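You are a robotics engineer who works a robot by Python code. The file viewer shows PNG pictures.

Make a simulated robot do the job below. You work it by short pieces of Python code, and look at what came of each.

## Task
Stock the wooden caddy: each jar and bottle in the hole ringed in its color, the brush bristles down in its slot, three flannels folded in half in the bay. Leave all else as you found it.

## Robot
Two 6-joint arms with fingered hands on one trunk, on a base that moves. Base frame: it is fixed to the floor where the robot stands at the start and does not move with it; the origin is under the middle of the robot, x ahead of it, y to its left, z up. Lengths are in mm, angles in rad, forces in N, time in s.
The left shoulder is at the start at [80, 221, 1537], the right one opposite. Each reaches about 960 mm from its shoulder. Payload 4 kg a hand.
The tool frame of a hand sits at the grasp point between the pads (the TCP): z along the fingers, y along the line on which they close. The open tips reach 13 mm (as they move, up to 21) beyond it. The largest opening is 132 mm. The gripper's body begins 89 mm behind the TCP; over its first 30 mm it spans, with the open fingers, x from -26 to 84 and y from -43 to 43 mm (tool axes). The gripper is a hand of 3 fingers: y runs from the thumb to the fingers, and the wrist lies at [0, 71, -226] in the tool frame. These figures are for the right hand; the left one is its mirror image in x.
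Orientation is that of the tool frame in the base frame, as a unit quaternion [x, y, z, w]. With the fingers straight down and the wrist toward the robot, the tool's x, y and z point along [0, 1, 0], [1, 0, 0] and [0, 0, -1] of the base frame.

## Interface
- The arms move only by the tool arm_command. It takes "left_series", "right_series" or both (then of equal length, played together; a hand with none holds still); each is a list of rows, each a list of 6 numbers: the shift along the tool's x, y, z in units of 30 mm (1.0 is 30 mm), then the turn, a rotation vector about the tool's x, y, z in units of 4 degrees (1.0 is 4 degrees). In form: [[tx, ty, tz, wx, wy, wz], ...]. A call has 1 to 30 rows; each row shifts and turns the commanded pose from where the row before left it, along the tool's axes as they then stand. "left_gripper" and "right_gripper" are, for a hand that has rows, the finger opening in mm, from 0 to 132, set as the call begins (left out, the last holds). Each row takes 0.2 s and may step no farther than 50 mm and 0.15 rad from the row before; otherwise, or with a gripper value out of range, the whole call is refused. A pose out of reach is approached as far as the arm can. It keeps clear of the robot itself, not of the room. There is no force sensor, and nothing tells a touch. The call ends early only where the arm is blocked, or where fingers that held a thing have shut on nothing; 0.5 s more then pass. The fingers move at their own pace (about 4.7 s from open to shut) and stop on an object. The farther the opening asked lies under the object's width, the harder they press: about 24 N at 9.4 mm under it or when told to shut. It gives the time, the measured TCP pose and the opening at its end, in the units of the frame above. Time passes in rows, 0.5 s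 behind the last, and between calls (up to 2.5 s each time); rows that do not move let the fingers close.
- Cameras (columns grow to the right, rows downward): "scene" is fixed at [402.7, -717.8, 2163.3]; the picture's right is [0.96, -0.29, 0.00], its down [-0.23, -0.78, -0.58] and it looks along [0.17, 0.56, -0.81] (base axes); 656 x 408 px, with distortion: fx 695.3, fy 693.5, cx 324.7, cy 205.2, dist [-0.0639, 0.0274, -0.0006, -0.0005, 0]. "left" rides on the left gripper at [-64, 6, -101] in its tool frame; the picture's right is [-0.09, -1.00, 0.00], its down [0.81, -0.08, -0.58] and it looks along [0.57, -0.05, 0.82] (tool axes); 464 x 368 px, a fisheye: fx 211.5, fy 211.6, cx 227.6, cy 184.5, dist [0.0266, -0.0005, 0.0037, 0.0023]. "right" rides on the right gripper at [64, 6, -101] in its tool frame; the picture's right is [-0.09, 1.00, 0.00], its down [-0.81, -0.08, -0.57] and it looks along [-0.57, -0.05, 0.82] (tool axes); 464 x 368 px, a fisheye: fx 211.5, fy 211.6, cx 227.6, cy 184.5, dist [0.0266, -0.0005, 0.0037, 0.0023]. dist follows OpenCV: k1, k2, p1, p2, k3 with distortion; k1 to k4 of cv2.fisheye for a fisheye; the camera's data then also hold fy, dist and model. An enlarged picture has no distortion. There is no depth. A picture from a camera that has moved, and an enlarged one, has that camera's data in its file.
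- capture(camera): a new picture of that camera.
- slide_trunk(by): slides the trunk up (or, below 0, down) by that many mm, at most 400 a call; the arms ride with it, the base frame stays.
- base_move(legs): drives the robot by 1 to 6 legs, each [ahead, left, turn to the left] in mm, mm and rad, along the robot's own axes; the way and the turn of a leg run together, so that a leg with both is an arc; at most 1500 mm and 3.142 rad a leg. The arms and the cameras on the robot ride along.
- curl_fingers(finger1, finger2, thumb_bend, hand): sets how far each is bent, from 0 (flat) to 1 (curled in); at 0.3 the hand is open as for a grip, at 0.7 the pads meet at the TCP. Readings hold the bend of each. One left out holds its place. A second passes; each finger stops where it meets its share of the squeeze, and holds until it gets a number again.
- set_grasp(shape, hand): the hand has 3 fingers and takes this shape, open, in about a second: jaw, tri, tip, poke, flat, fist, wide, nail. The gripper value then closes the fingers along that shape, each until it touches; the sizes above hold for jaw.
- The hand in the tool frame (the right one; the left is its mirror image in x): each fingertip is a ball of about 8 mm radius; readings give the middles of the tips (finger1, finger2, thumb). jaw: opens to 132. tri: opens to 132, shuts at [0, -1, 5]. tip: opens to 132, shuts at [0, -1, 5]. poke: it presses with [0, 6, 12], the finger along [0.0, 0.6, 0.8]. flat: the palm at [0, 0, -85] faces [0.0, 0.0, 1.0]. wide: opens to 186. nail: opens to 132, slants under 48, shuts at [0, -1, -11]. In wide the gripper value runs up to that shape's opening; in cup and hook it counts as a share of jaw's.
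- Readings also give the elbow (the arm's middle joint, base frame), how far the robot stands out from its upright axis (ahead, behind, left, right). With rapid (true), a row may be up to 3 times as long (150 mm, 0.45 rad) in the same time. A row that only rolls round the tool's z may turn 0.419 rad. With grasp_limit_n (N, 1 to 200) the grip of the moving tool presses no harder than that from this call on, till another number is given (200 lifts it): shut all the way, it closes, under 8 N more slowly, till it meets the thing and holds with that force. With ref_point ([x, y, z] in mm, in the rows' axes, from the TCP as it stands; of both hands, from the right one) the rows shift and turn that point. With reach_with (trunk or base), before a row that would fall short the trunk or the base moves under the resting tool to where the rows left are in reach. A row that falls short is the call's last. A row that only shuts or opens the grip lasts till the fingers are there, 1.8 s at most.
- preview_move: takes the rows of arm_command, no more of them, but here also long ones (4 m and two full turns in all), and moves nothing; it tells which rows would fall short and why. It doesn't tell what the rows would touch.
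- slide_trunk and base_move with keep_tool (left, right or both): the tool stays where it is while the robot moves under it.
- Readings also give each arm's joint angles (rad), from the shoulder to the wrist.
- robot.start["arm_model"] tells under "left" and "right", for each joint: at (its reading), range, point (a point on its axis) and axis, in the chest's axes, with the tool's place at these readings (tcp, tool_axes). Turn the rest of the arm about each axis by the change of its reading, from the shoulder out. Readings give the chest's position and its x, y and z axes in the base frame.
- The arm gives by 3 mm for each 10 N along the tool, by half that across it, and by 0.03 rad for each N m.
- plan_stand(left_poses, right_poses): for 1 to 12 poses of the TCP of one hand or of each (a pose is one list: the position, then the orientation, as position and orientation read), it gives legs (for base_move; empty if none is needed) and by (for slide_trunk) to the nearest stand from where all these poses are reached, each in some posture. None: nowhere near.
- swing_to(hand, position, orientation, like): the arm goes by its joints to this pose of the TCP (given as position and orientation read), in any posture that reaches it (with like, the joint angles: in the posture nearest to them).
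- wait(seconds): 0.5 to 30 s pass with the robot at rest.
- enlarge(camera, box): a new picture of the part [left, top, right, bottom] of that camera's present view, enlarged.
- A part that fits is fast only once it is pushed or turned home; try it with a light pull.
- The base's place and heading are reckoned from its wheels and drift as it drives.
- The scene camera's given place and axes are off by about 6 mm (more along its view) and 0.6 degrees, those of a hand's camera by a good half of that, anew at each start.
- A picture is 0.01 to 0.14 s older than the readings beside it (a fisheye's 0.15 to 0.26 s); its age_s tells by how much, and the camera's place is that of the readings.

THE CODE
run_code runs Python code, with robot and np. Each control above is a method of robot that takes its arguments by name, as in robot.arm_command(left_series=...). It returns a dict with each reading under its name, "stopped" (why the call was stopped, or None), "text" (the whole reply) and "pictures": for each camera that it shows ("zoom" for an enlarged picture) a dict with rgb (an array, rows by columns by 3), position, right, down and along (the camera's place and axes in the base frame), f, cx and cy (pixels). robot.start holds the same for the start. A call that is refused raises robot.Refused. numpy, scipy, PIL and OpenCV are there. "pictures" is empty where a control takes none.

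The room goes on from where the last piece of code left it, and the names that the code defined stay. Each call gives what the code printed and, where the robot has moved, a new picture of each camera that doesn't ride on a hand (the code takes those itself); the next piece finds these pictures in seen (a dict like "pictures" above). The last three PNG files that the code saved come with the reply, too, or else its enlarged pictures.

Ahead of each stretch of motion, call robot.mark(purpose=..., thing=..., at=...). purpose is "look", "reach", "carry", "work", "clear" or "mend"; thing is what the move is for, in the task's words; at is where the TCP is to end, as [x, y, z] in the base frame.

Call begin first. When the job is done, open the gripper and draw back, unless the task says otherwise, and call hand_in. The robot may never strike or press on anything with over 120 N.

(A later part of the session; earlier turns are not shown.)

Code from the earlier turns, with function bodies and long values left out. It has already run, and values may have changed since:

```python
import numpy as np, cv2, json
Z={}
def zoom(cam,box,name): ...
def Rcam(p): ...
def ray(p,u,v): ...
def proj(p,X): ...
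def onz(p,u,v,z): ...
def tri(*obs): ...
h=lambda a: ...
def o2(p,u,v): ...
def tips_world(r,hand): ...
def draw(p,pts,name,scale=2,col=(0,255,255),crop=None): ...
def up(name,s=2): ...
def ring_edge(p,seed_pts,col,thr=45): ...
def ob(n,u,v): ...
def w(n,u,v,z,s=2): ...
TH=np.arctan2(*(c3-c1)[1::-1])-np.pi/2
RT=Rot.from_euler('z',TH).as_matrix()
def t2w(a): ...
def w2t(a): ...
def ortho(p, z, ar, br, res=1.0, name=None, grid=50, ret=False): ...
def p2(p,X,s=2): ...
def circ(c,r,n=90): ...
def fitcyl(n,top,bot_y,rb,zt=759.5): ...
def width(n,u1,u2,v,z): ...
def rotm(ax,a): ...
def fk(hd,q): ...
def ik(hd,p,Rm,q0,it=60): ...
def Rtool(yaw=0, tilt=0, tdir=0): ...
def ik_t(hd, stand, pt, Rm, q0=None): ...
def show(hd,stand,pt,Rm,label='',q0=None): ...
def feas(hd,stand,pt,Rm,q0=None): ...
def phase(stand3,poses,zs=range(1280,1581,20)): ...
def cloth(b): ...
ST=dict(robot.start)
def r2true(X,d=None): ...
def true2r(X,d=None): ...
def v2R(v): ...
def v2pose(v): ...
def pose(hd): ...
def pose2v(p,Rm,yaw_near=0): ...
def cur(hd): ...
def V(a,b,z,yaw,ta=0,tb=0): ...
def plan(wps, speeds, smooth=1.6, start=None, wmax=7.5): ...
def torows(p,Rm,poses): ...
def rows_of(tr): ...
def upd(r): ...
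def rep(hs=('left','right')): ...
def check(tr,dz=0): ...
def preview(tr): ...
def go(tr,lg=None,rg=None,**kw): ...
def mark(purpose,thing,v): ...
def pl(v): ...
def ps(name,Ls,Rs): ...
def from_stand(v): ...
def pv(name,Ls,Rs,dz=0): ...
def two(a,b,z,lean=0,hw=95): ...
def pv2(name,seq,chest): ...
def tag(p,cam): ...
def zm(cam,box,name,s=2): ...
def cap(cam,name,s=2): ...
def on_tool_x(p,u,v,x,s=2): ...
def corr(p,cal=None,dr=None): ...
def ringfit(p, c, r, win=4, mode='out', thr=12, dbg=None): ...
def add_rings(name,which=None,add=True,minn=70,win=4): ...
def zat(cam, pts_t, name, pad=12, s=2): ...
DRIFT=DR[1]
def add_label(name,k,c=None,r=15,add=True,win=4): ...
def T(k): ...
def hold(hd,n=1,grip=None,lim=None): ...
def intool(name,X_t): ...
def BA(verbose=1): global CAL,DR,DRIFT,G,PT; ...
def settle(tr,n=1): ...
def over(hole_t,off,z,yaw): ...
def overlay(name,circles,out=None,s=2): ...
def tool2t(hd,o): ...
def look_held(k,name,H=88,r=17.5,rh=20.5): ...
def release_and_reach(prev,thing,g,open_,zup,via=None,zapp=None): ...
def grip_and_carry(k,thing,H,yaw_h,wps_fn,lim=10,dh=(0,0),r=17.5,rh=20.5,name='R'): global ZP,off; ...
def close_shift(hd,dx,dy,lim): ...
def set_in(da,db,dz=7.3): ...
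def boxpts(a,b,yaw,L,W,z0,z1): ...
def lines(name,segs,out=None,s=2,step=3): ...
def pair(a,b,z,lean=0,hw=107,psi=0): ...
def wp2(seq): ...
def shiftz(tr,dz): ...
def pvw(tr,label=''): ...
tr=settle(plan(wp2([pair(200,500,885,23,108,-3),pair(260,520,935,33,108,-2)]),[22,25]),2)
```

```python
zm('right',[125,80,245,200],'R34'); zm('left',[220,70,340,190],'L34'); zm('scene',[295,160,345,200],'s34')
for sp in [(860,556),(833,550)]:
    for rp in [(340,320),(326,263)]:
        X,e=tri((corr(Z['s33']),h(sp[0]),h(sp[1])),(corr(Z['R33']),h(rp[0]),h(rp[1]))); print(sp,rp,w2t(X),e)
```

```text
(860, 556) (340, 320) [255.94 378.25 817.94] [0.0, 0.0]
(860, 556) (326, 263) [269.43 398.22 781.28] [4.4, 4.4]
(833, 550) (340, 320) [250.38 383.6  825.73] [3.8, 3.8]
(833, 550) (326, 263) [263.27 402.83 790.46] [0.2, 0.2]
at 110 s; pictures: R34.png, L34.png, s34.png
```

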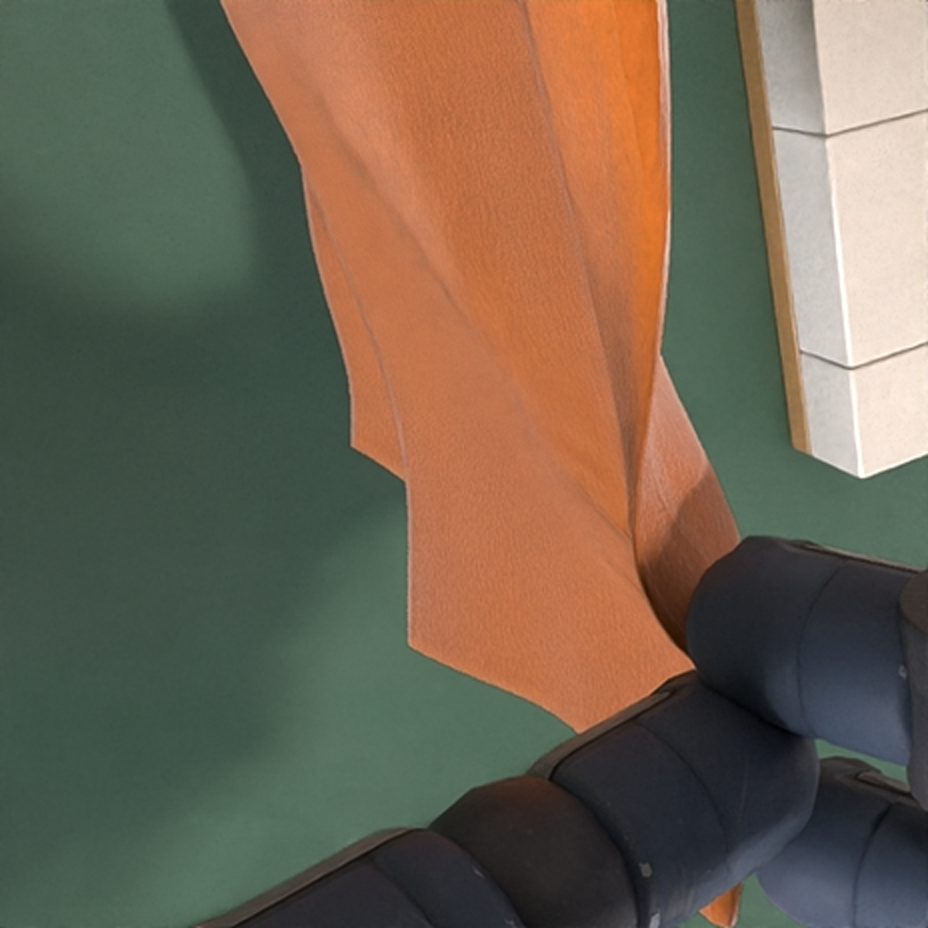

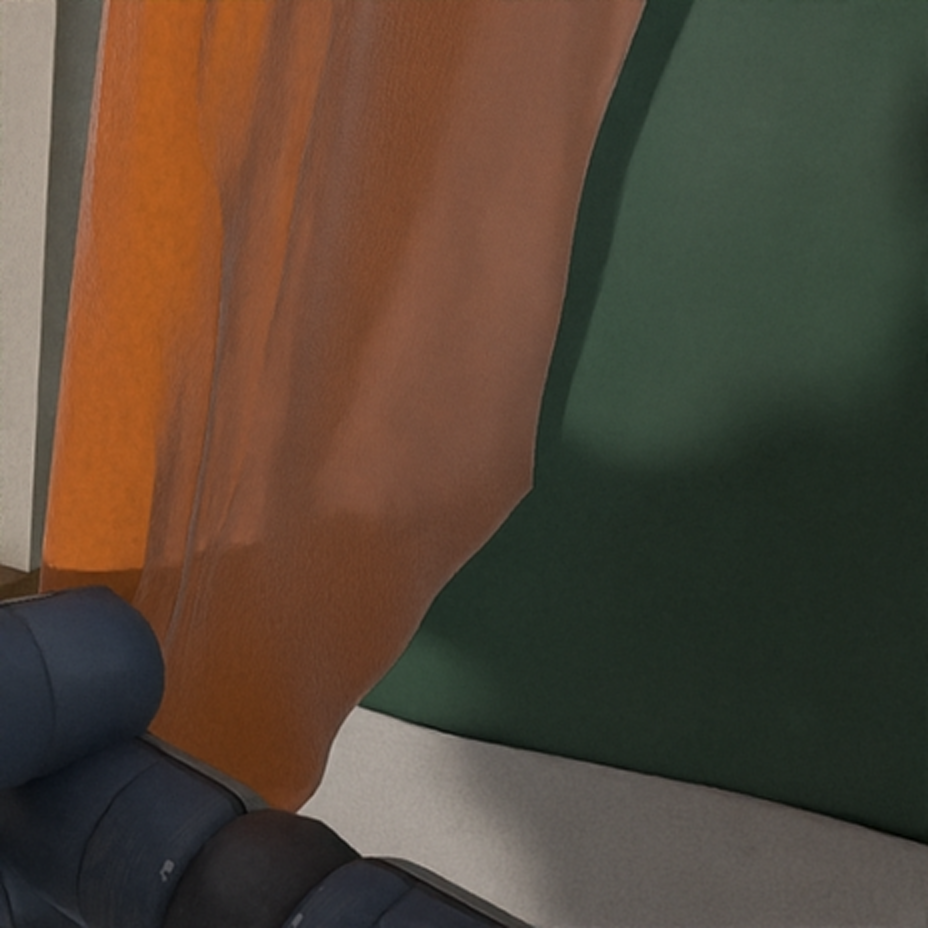

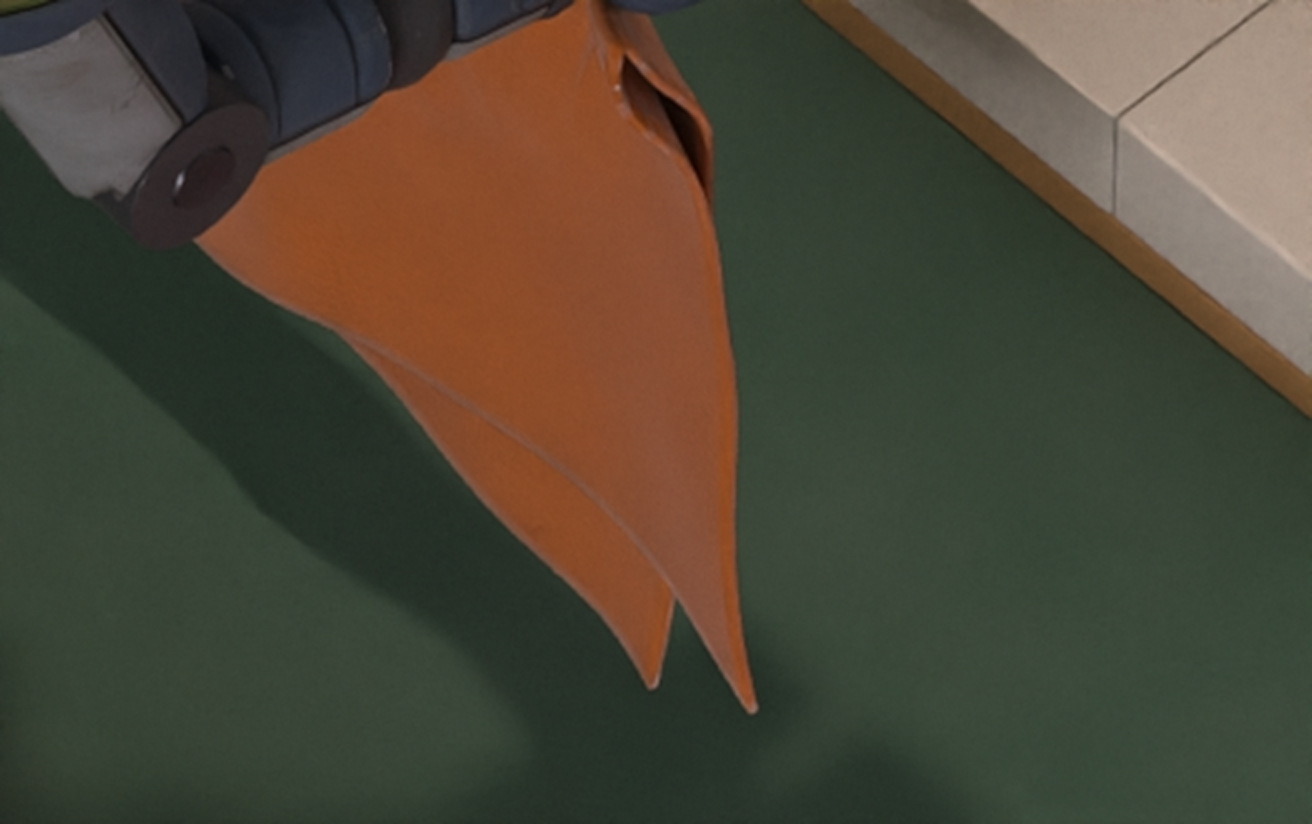

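```python
def on_a(name,u,v,a):
    o,d=ray(corr(Z[name]),h(u),h(v)); o=w2t(o); d=RT.T@d; return o+d*(a-o[0])/d[0]
def on_z(name,u,v,z): return w2t(w(name,u,v,z))
for z in (780,790,800,810,820): print(z,on_z('L34',531,487,z),on_z('L34',644,0,z),on_z('R34',222,0,z))
print('tips',tool2t('left',[0,0,8]),tool2t('right',[0,0,8]))
# where the corners lay just after the pinch
print('after pinch: L',on_z('L29',178,374,760.5),on_z('L29',727,407,760.5),'R',on_z('R29',188,403,760.5),on_z('R29',769,350,760.5))
print('after lift: L',on_z('L31',300,302,760.5),on_z('L31',729,326,760.5),'R',on_z('R31',270,369,760.5),on_z('R31',637,268,760.5))
zm('scene',[235,85,300,170],'s35')
```

```text
780 [264.77 634.18 780.  ] [266.74 562.76 780.  ] [267.24 466.86 780.  ]
790 [262.48 631.39 790.  ] [264.37 562.88 790.  ] [264.91 467.4  790.  ]
800 [260.19 628.6  800.  ] [261.99 563.   800.  ] [262.57 467.95 800.  ]
810 [257.9  625.81 810.  ] [259.62 563.12 810.  ] [260.24 468.49 810.  ]
820 [255.61 623.03 820.  ] [257.25 563.24 820.  ] [257.9  469.04 820.  ]
tips [267.82 627.36 928.22] [260.14 411.41 928.41]
after pinch: L [290.92 627.24 760.5 ] [ 67.32 639.63 760.5 ] R [ 59.45 380.92 760.5 ] [287.66 369.22 760.5 ]
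after lift: L [278.44 632.   760.5 ] [ 67.87 619.51 760.5 ] R [ 90.2  363.04 760.5 ] [276.96 372.04 760.5 ]
at 110 s; pictures: s35.png
```

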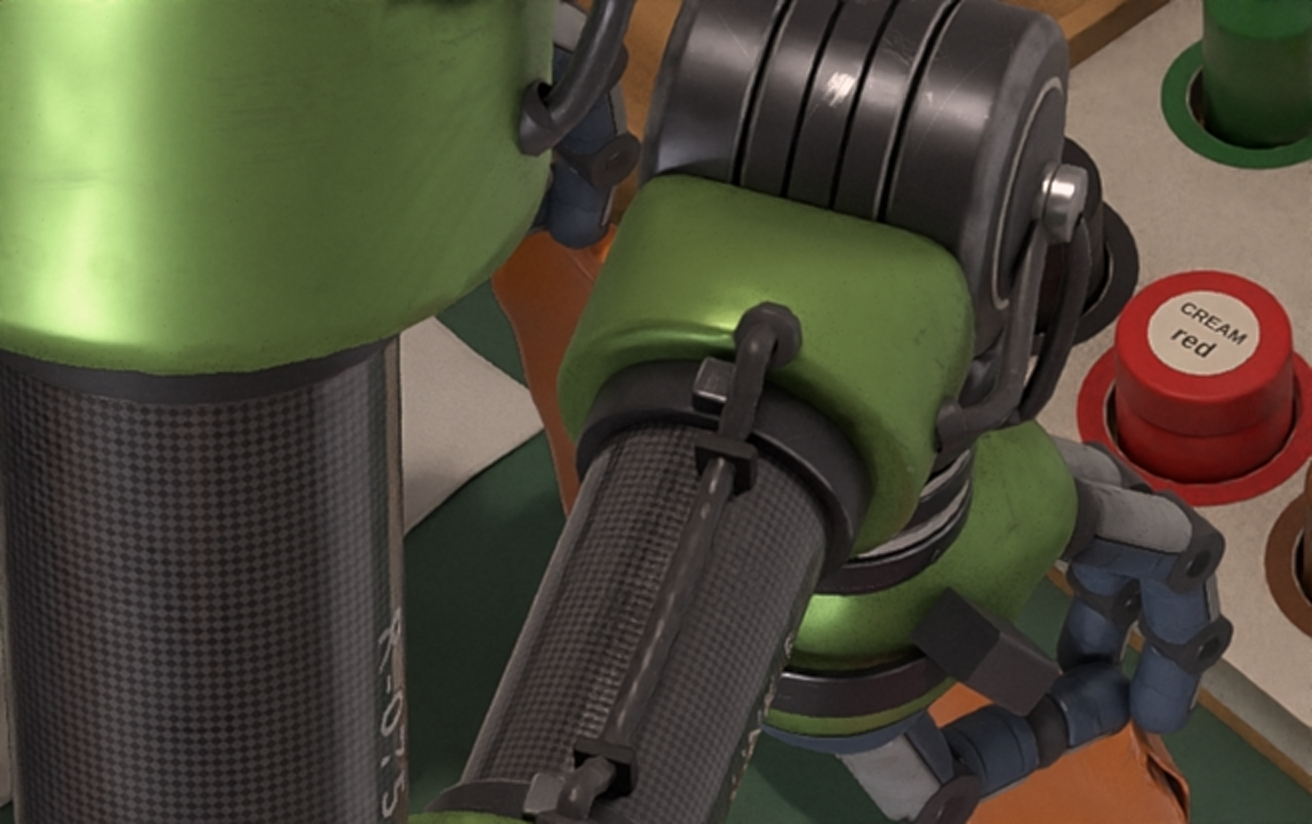

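```python
bx,by,bh=ST['robot x, y, heading']; SB=w2t(r2true([bx,by,0])); STN=(SB[0]-5,SB[1]-3,np.degrees(bh+DRIFT[2]-TH)); print(SB,STN)
def fm(hd,v,cz):
    m,q,pts=feas(hd,(*STN,cz),v[:3],v2R(v)); return m,pts
print('corner picks: margin by chest height')
for n,vl_,vr_ in [('orange',(265,625),(275,385)),('white',(298,945),(300,700)),('pink',(298,303),(300,60))]:
  for hd,p_ in (('left',vl_),('right',vr_)):
    for yaw in (-40,-20,0,20,40):
        print(n,hd,yaw,['%.2f'%fm(hd,V(*p_,774,yaw),cz)[0] for cz in (1420,1450,1480,1510,1540)])
print('bay')
for a,z,ln in [(385,1075,50),(385,1075,60),(405,1036,50),(520,918,40),(460,872,35),(400,812,30),(400,812,22)]:
    print(a,z,ln,[('%.2f/%.2f'%tuple(fm(hd,v,cz)[0] for hd,v in zip(('left','right'),pair(a,834,z,ln,122)))) for cz in (1420,1450,1480,1510,1540)])
```

```text
[-93.   514.45   0.  ] (np.float64(-97.99979648390287), np.float64(511.4521232009811), np.float64(0.34531774100914847))
corner picks: margin by chest height
orange left -40 ['-0.35', '-0.20', '-0.05', '0.06', '0.17']
orange left -20 ['-0.41', '-0.24', '-0.09', '0.04', '0.15']
orange left 0 ['-0.34', '-0.19', '-0.04', '0.07', '0.18']
orange left 20 ['-0.17', '-0.04', '0.06', '0.15', '0.24']
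orange left 40 ['0.03', '0.11', '0.19', '0.27', '0.36']
orange right -40 ['0.00', '0.08', '0.16', '0.24', '0.33']
orange right -20 ['-0.21', '-0.08', '0.04', '0.13', '0.23']
orange right 0 ['-0.36', '-0.21', '-0.06', '0.06', '0.17']
orange right 20 ['-0.41', '-0.24', '-0.09', '0.04', '0.15']
orange right 40 ['-0.33', '-0.18', '-0.04', '0.07', '0.18']
white left -40 ['0.18', '0.25', '0.33', '0.35', '0.30']
white left -20 ['0.01', '0.10', '0.18', '0.28', '0.26']
white left 0 ['-0.17', '-0.03', '0.08', '0.18', '0.23']
white left 20 ['-0.30', '-0.13', '0.02', '0.14', '0.21']
white left 40 ['-0.32', '-0.15', '0.01', '0.13', '0.20']
white right -40 ['0.32', '0.27', '0.19', '-0.03', '-0.14']
white right -20 ['0.27', '0.20', '-0.01', '-0.11', '-0.21']
white right 0 ['0.22', '0.10', '-0.09', '-0.18', '-0.27']
white right 20 ['0.16', '-0.06', '-0.14', '-0.22', '-0.31']
white right 40 ['0.09', '-0.08', '-0.16', '-0.25', '-0.33']
pink left -40 ['-0.07', '-0.15', '-0.23', '-0.31', '-0.39']
pink left -20 ['-0.04', '-0.12', '-0.20', '-0.28', '-0.37']
pink left 0 ['0.14', '-0.07', '-0.15', '-0.24', '-0.33']
pink left 20 ['0.22', '0.12', '-0.08', '-0.17', '-0.27']
pink left 40 ['0.28', '0.22', '0.10', '-0.10', '-0.20']
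pink right -40 ['-0.30', '-0.13', '0.02', '0.15', '0.17']
pink right -20 ['-0.26', '-0.10', '0.04', '0.16', '0.18']
pink right 0 ['-0.13', '0.01', '0.10', '0.21', '0.20']
pink right 20 ['0.04', '0.12', '0.21', '0.31', '0.24']
pink right 40 ['0.21', '0.29', '0.37', '0.34', '0.28']
bay
385 1075 50 ['-0.38/-0.15', '-0.21/-0.03', '-0.06/0.05', '0.05/0.13', '0.14/0.21']
385 1075 60 ['-0.04/0.04', '0.07/0.11', '0.13/0.19', '0.15/0.26', '0.17/0.34']
405 1036 50 ['-0.15/0.02', '-0.00/0.10', '0.09/0.17', '0.17/0.25', '0.22/0.33']
520 918 40 ['0.16/0.30', '0.24/0.26', '0.33/0.22', '0.41/0.13', '0.37/-0.06']
460 872 35 ['0.15/0.32', '0.24/0.28', '0.32/0.23', '0.42/0.15', '0.38/-0.05']
400 812 30 ['0.21/0.31', '0.30/0.26', '0.39/0.19', '0.39/-0.02', '0.34/-0.13']
400 812 22 ['0.09/0.26', '0.18/0.21', '0.27/0.06', '0.36/-0.10', '0.31/-0.18']
at 110 s; pictures: none, as the robot has not moved
```

```python
seq=[pair(256,515,900,30,108,-2),pair(200,505,835,18,108,-2),pair(140,500,783,5,108,-2)]
tr=settle(plan(wp2(seq),[16,16,14]),2); check(tr); assert pvw(tr)
mark('mend','orange flannel',seq[-1][1])
go(tr); rep()
cap('left','L36'); cap('right','R36'); zm('scene',[185,120,375,270],'s36')
```

```text
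check left rows 17 err 0.0 margin (np.float64(0.23), 4, 16) end q [-0.54 -0.27  1.51  0.29 -1.78  0.49] wrist max a 207 b 779 elbow min z 1161
 check right rows 17 err 0.0 margin (np.float64(0.23), 4, 13) end q [-0.45 -0.32  1.55  0.28 -1.78  0.46] wrist max a 200 b 413 elbow min z 1165
 every row is in reach
  miss left [-0.6 -0.6  0.7  0.2 -0.  -0.3]
  miss right [-0.3  0.2  0.4  0.2  0.1  0.2]
left [143.2 607.4 783.7  -1.8   5.   -0.5] grip 2.2 q [-0.55 -0.28  1.52  0.3  -1.77  0.5 ] tips [[-11.7, -1.7, 2.3], [12.0, 1.6, 2.1], [-0.3, -3.7, -0.8]]
right [136.  392.3 783.4  -1.8   5.1  -0. ] grip 4.5 q [-0.45 -0.33  1.56  0.28 -1.77  0.46] tips [[12.4, 0.7, 2.0], [-11.2, 5.3, 3.1], [-0.1, -3.0, -1.2]]
chest z 1532.3 t 113.5
at 114 s; pictures: scene, L36.png, R36.png, s36.png
```

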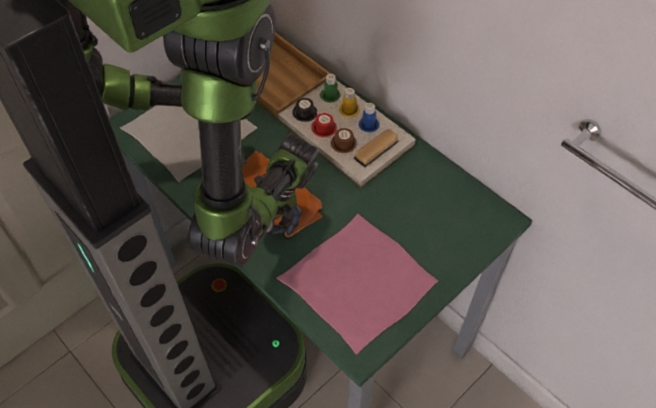

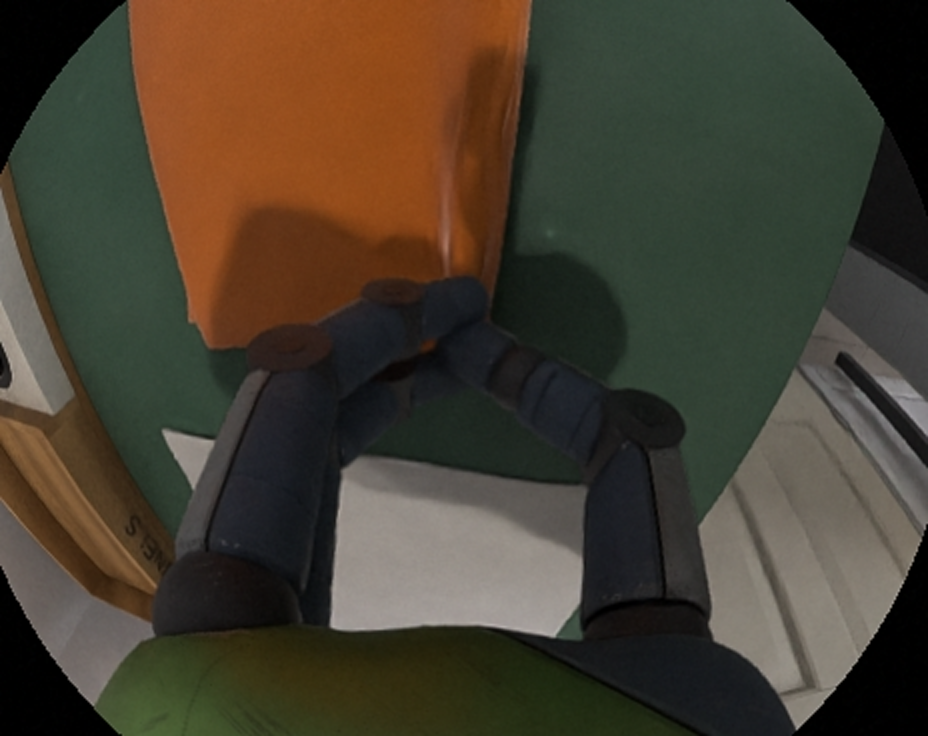

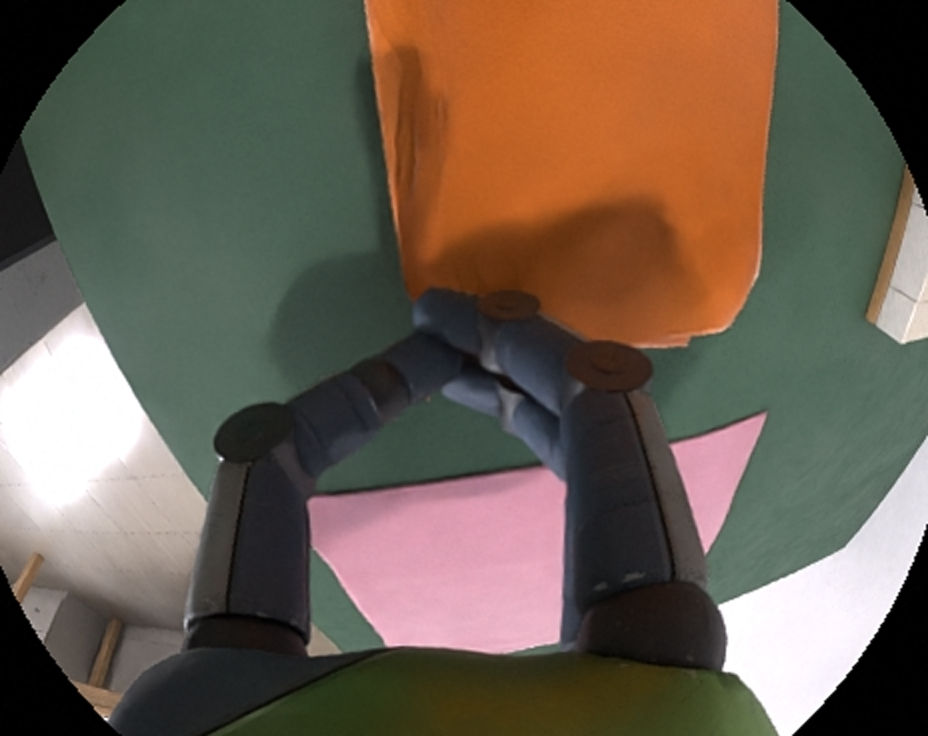

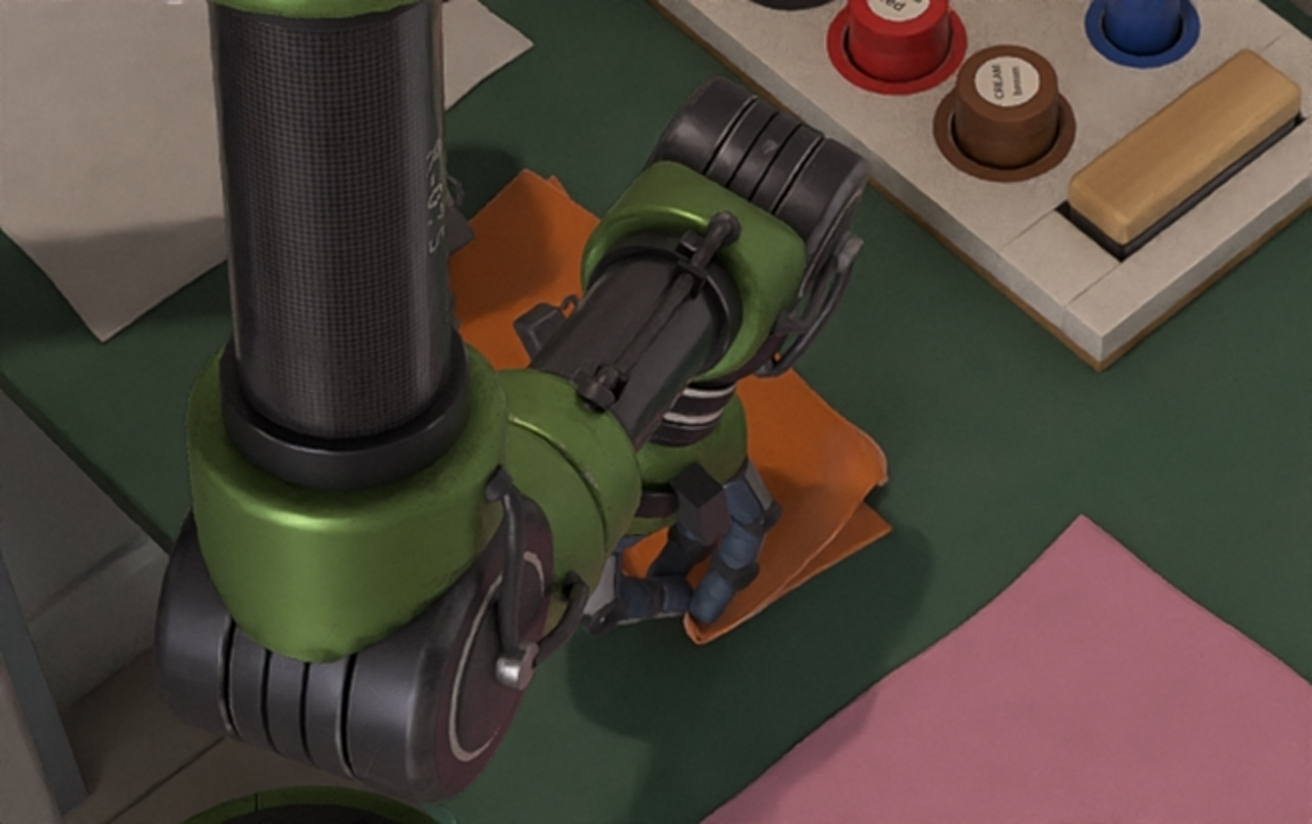

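```python
zm('scene',[280,185,340,235],'s37'); zm('right',[290,90,410,210],'R37'); zm('scene',[235,135,285,175],'s37l')
print('left corners',on_z('L36',188,321,761),on_z('L36',209,349,763),'right bottom',on_z('R36',689,345,761),on_z('s36',892,528,761))
```

```text
left corners [257.23 621.79 761.  ] [247.91 633.41 763.  ] right bottom [234.75 367.07 761.  ] [236.28 363.59 761.  ]
at 114 s; pictures: s37.png, R37.png, s37l.png
```

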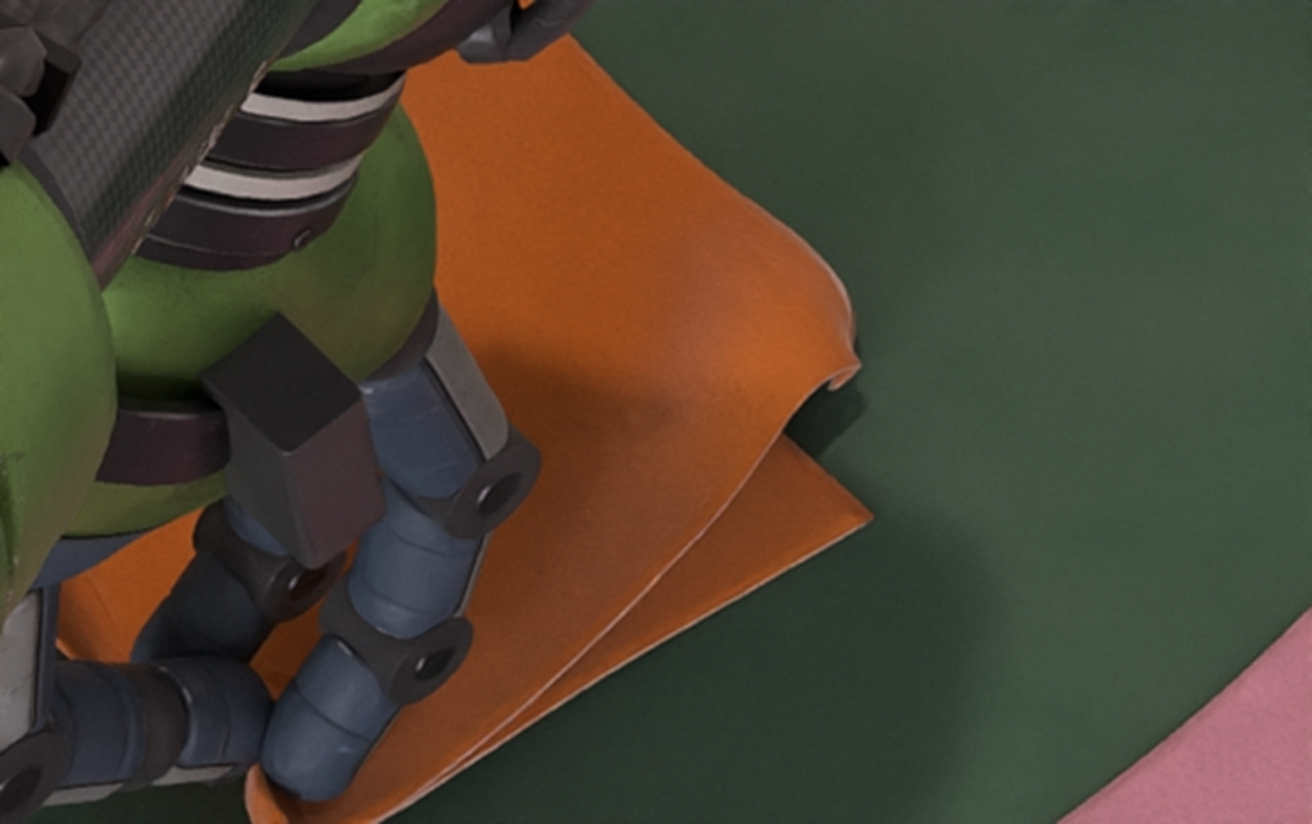

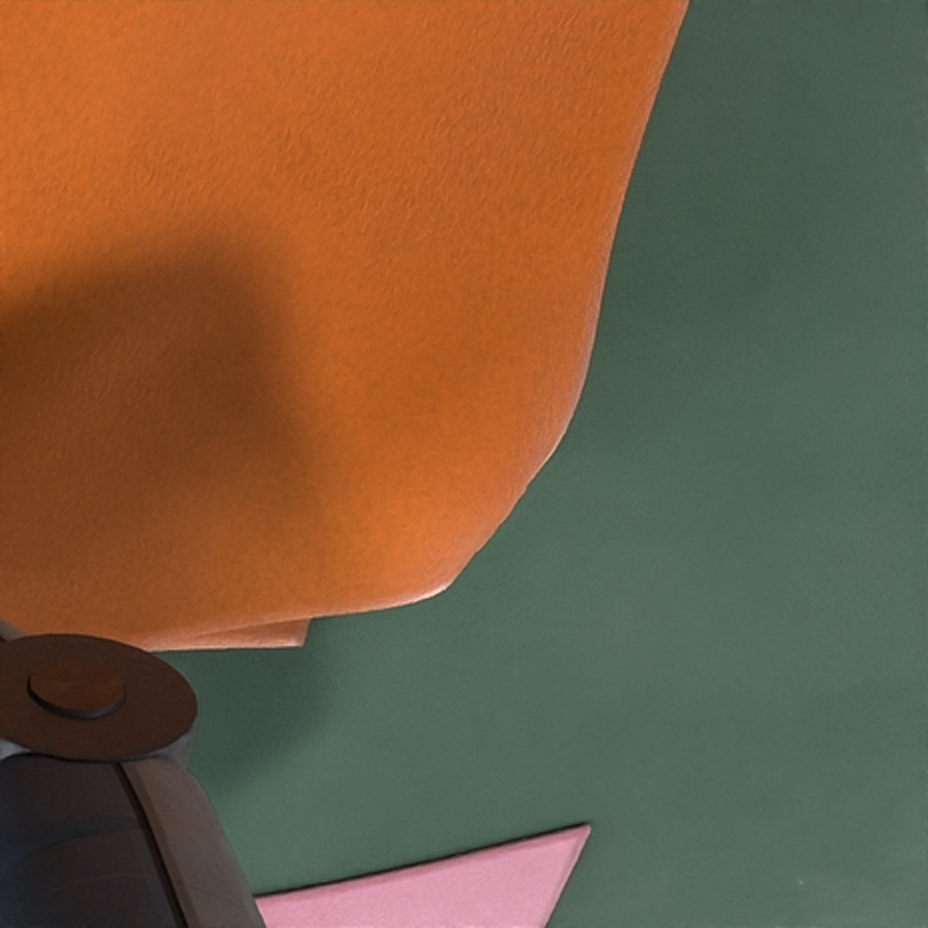

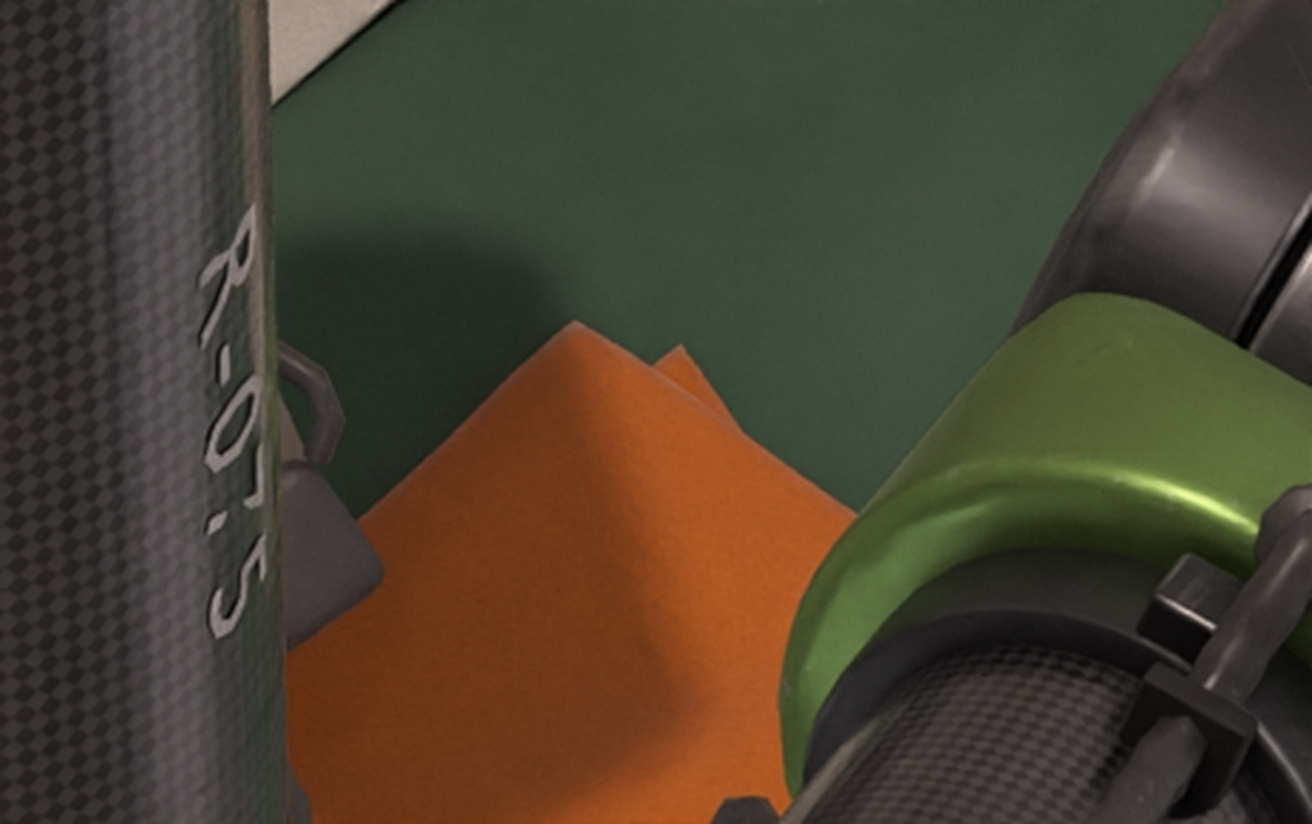

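```python
X,e=tri((corr(Z['s37']),h(858),h(365)),(corr(Z['R37']),h(447),h(590))); print('arch',w2t(X),e,'corner',on_z('s37',835,388,761))
c=cur('right'); g=c+[-28,-2,-2,0,0,0]
tr=settle(plan({'right':[g]},10),1); check(tr); assert pvw(tr)
mark('mend','orange flannel',g)
go(tr); rep(['right'])
zm('scene',[270,185,340,240],'s38'); cap('right','R38'); cap('left','L38')
```

```text
arch [247.64 378.94 770.63] [1.1, 1.1] corner [247.94 383.81 761.  ]
 check right rows 6 err 0.0 margin (np.float64(0.24), 4, 0) end q [-0.5  -0.38  1.59  0.3  -1.74  0.5 ] wrist max a 184 b 390 elbow min z 1165
 every row is in reach
  miss right [ 0.4 -0.1 -0.1  0.  -0.   0. ]
right [108.4 390.2 781.3  -1.8   5.1  -0. ] grip 4.2 q [-0.5  -0.39  1.59  0.3  -1.73  0.5 ] tips [[12.4, 0.7, 2.0], [-11.2, 5.3, 3.1], [-0.1, -3.0, -1.2]]
chest z 1532.3 t 115.0
at 115 s; pictures: scene, s38.png, R38.png, L38.png
```

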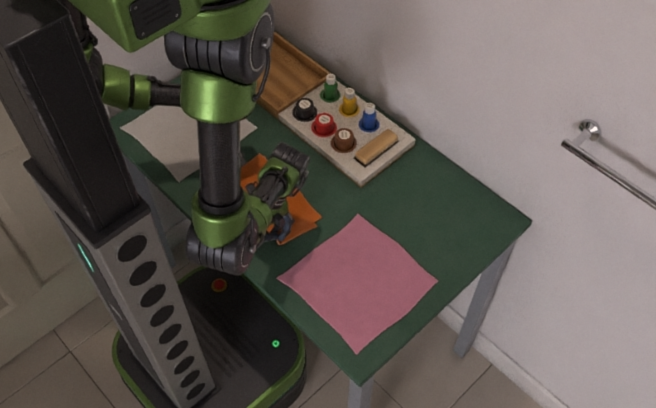

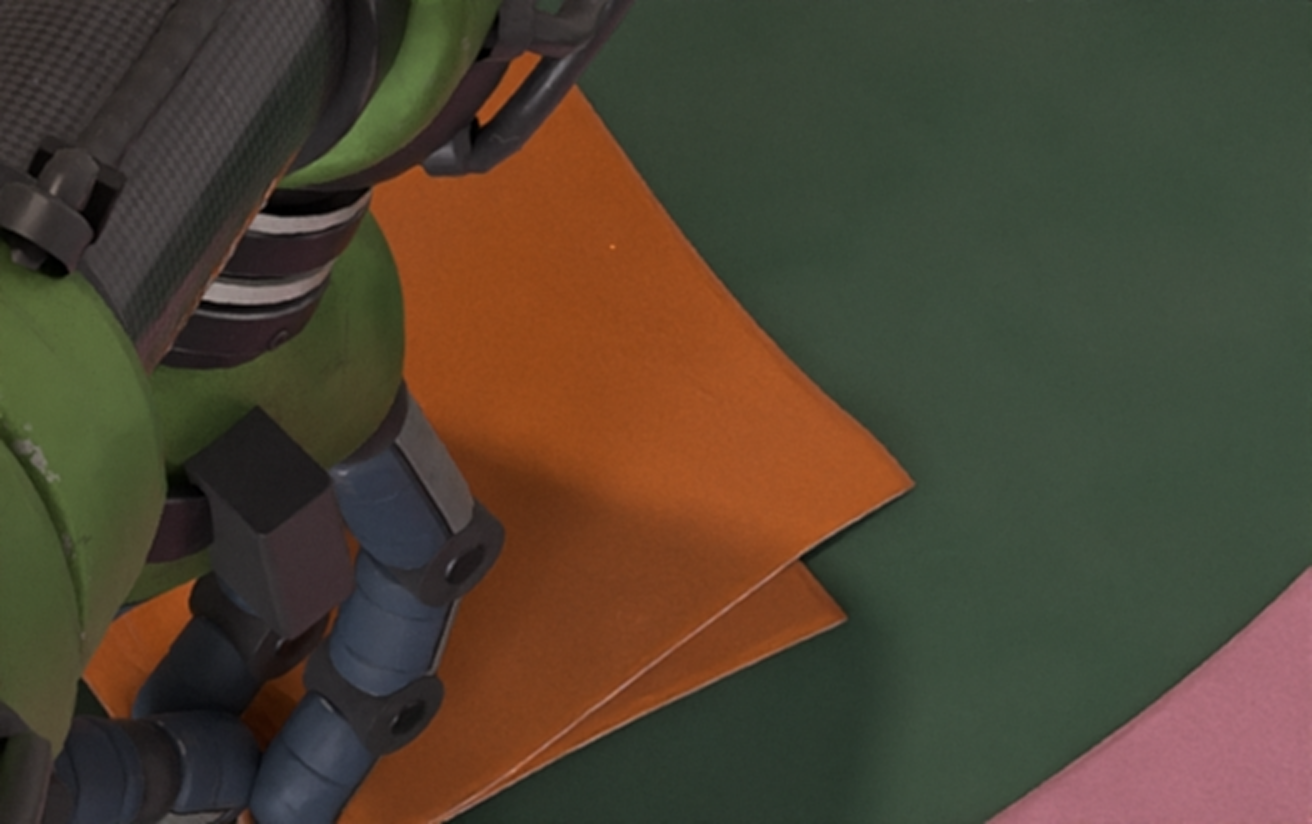

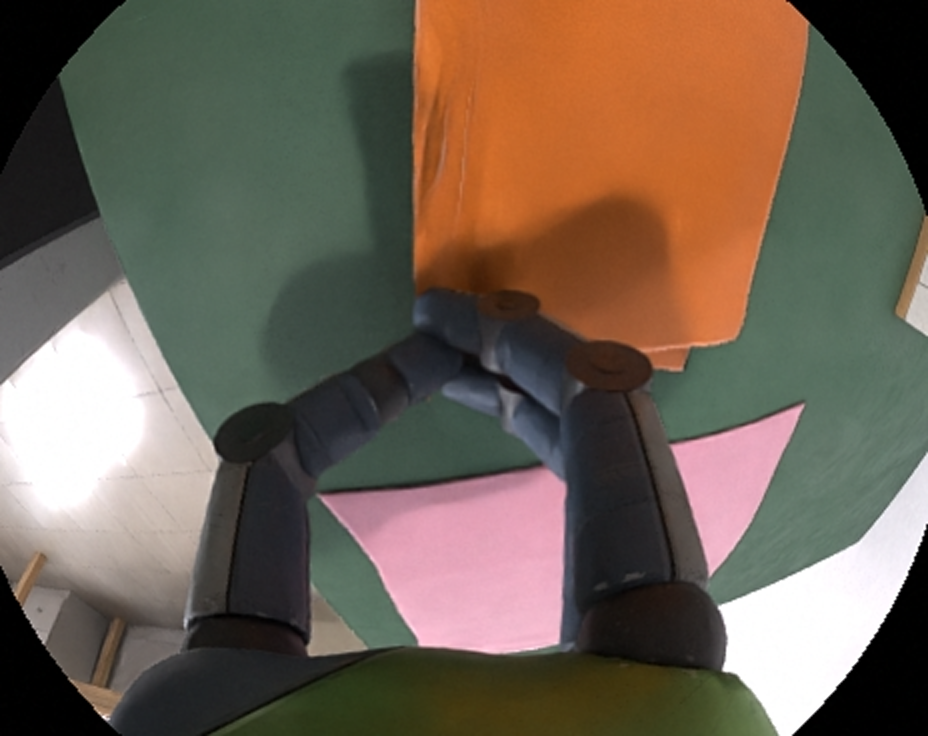

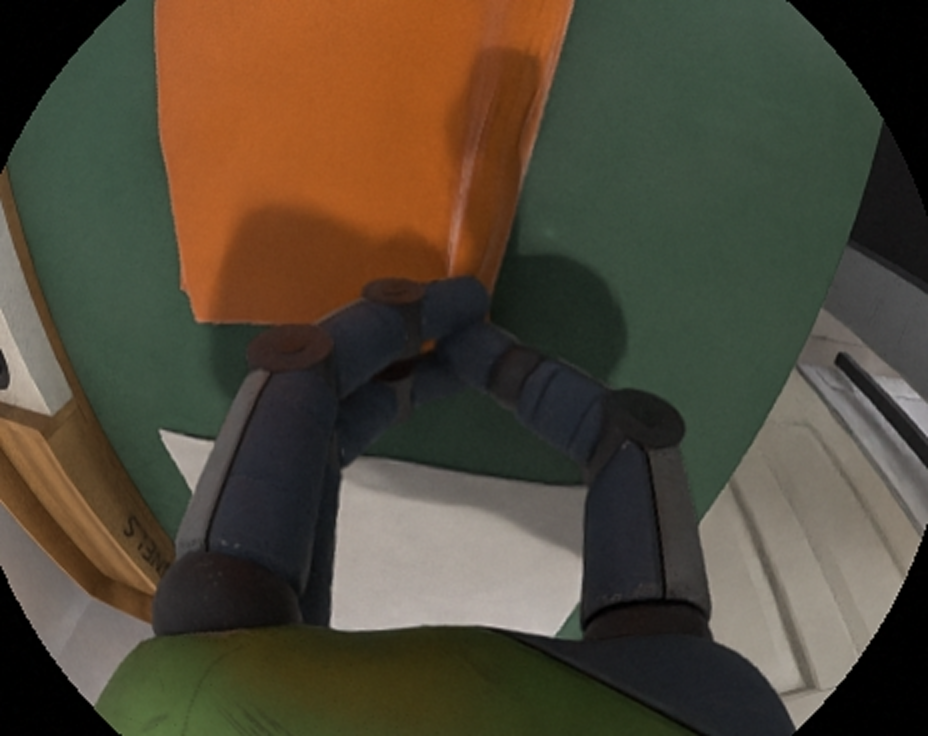

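```python
RT_=on_z('s38',914,485,762); RB_=on_z('s38',847,620,761)
LT_=on_z('L38',197,321,763); LB_=on_z('L38',181,288,761)
print('right top',RT_,on_z('R38',737,340,762),'right bottom',RB_,on_z('R38',684,370,761),'left top',LT_,'left bottom',LB_)
def both(n=1,lg=None,rg=None,**kw):
    a=dict(left_series=[[0]*6]*n,right_series=[[0]*6]*n)
    if lg is not None:a['left_gripper']=lg
    if rg is not None:a['right_gripper']=rg
    return upd(robot.arm_command(**a,**kw))
mark('mend','orange flannel',V(*RT_[:2],790,0))
both(1,24,24); rep()
cl,cr=cur('left'),cur('right')
gl=V(LT_[0]-5,LT_[1]-13,790,-5); gr=V(RT_[0]-6,RT_[1]+9,790,-5)
tr=settle(plan({'left':[cl+[0,0,24,0,0,0],V(gl[0]-15,gl[1],803,-5,3),gl],'right':[cr+[0,0,26,0,0,0],V(gr[0]-15,gr[1],803,-5,3),gr]},[14,28,12]),2); check(tr); assert pvw(tr)
go(tr); rep()
cap('left','L39'); cap('right','R39'); zm('scene',[185,120,375,270],'s39')
```

```text
right top [231.96 361.84 762.  ] [230.64 365.79 762.  ] right bottom [206.57 350.62 761.  ] [205.89 354.21 761.  ] left top [250.18 620.19 763.  ] left bottom [256.29 606.59 761.  ]
left [143.  607.4 783.7  -1.8   5.   -0.5] grip 24.1 q [-0.55 -0.28  1.52  0.3  -1.77  0.5 ] tips [[-11.7, 20.1, 4.9], [12.1, 20.5, 5.2], [0.2, -20.6, 4.0]]
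right [108.2 390.5 781.2  -1.8   5.1  -0. ] grip 24.6 q [-0.5  -0.39  1.59  0.3  -1.73  0.5 ] tips [[11.5, 20.2, 4.6], [-12.2, 19.8, 5.4], [0.1, -20.9, 4.6]]
chest z 1532.3 t 116.5
 check left rows 11 err 0.0 margin (np.float64(0.08), 4, 6) end q [-0.38  0.02  1.23  0.2  -1.92  0.3 ] wrist max a 316 b 770 elbow min z 1156
 check right rows 11 err 0.0 margin (np.float64(0.08), 4, 10) end q [-0.23 -0.08  1.34  0.21 -1.93  0.32] wrist max a 296 b 388 elbow min z 1156
 every row is in reach
  miss left [ 0.6 -0.6 -0.9 -0.2 -0.2  0.3]
  miss right [ 0.  -0.3 -0.4 -0.2 -0.2  0. ]
left [245.8 606.6 789.1  -5.2  -0.2   0.3] grip 24.4 q [-0.39  0.02  1.24  0.2  -1.93  0.3 ] tips [[-11.7, 20.1, 4.9], [12.1, 20.5, 5.2], [0.2, -20.6, 4.0]]
right [226.  370.6 789.6  -5.2  -0.2   0. ] grip 24.6 q [-0.23 -0.09  1.35  0.21 -1.93  0.32] tips [[11.5, 20.2, 4.6], [-12.2, 19.8, 5.4], [0.1, -20.9, 4.6]]
chest z 1532.3 t 118.8
at 119 s; pictures: scene, L39.png, R39.png, s39.png
```

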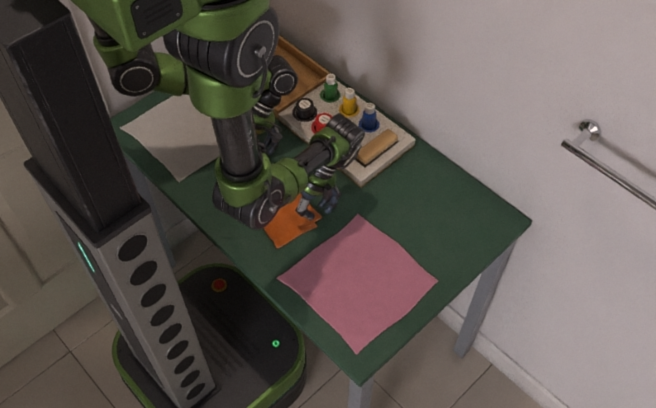

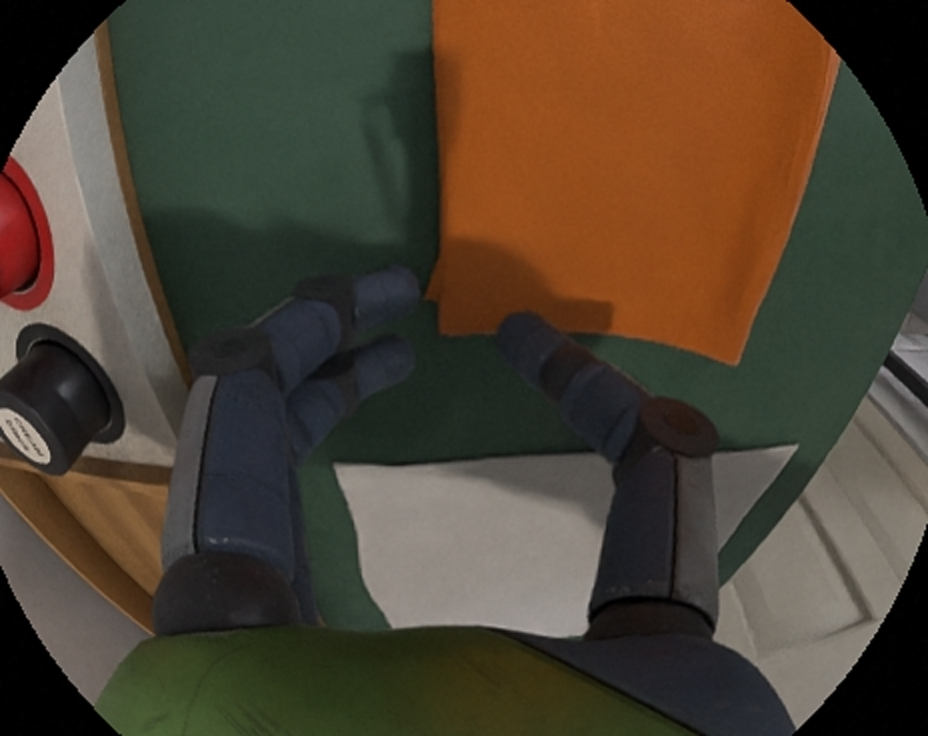

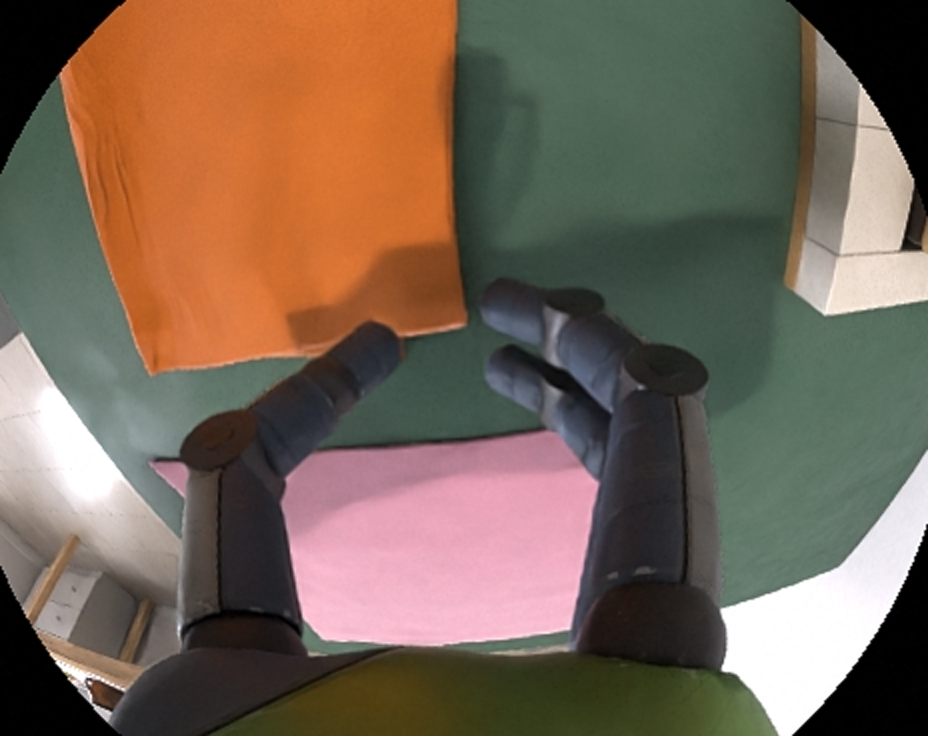

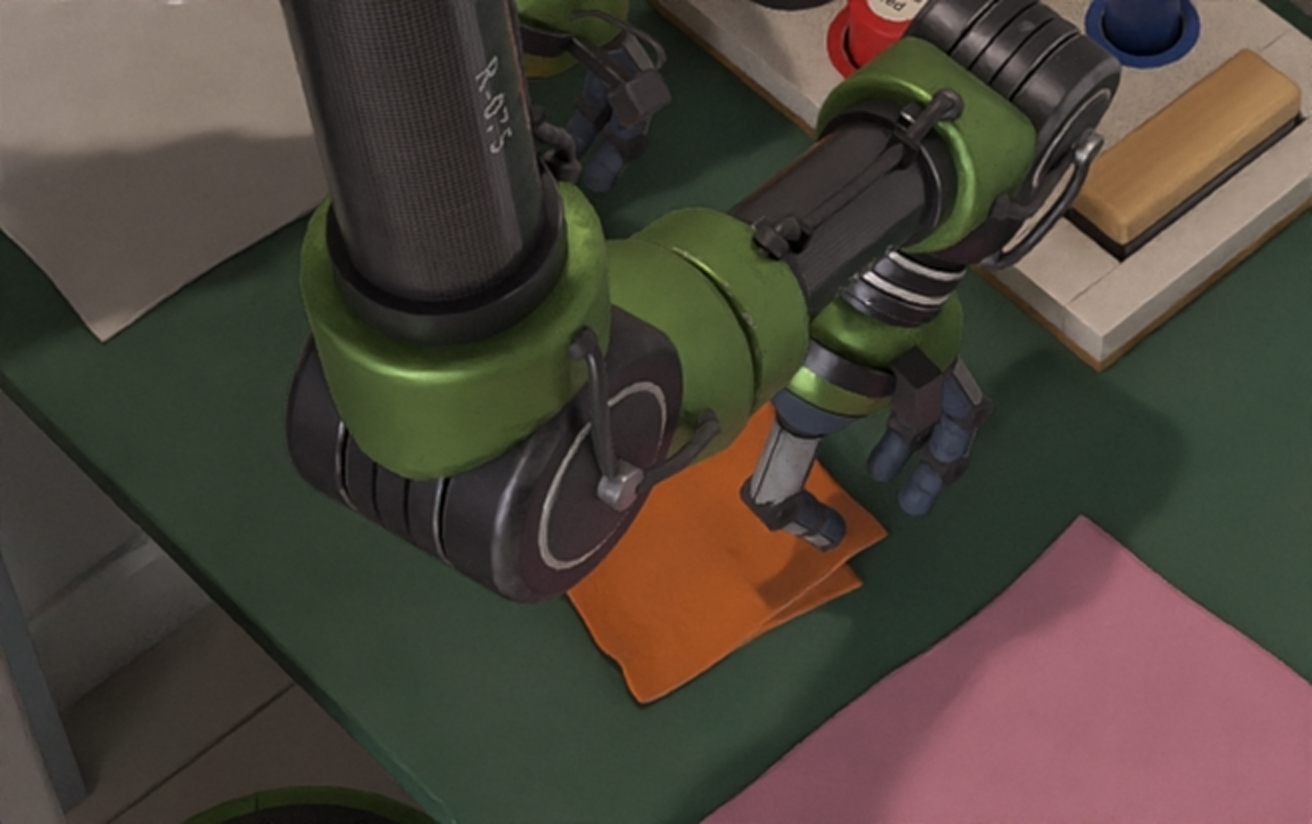

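```python
RT_=on_z('R39',466,325,762); LT_=on_z('L39',440,333,763); LB_=on_z('L39',425,299,761); print(RT_,LT_,LB_)
gr=V(RT_[0]-2,RT_[1]+6,775,-5); gl=V((LT_[0]+LB_[0])/2-5,(LT_[1]+LB_[1])/2-4,775,-5)
go(plan({'left':[gl],'right':[gr]},6))
both(1,0,0); rep()
zm('left',[150,100,310,230],'L40'); zm('right',[140,100,300,230],'R40'); zm('scene',[285,185,345,235],'s40')
```

```text
[232.7  365.44 762.  ] [252.1  618.75 763.  ] [257.18 606.23 761.  ]
  miss left [ 0.3 -0.2  1.1 -0.2  0.1  0.1]
  miss right [-0.2 -0.2  0.9 -0.2 -0.3 -0. ]
left [250.  608.5 775.5  -5.2   0.1  -0.1] grip 0.0 q [-0.38  0.04  1.17  0.19 -1.88  0.28] tips [[-12.5, -0.8, 5.1], [12.8, -0.1, 4.7], [0.3, -4.7, 2.1]]
right [231.2 371.4 775.2  -5.2  -0.2   0. ] grip 0.0 q [-0.22 -0.06  1.27  0.21 -1.88  0.31] tips [[11.6, -0.5, 4.1], [-11.4, -3.4, 3.0], [-0.1, -5.1, 0.7]]
chest z 1532.3 t 122.5
at 123 s; pictures: scene, L40.png, R40.png, s40.png
```

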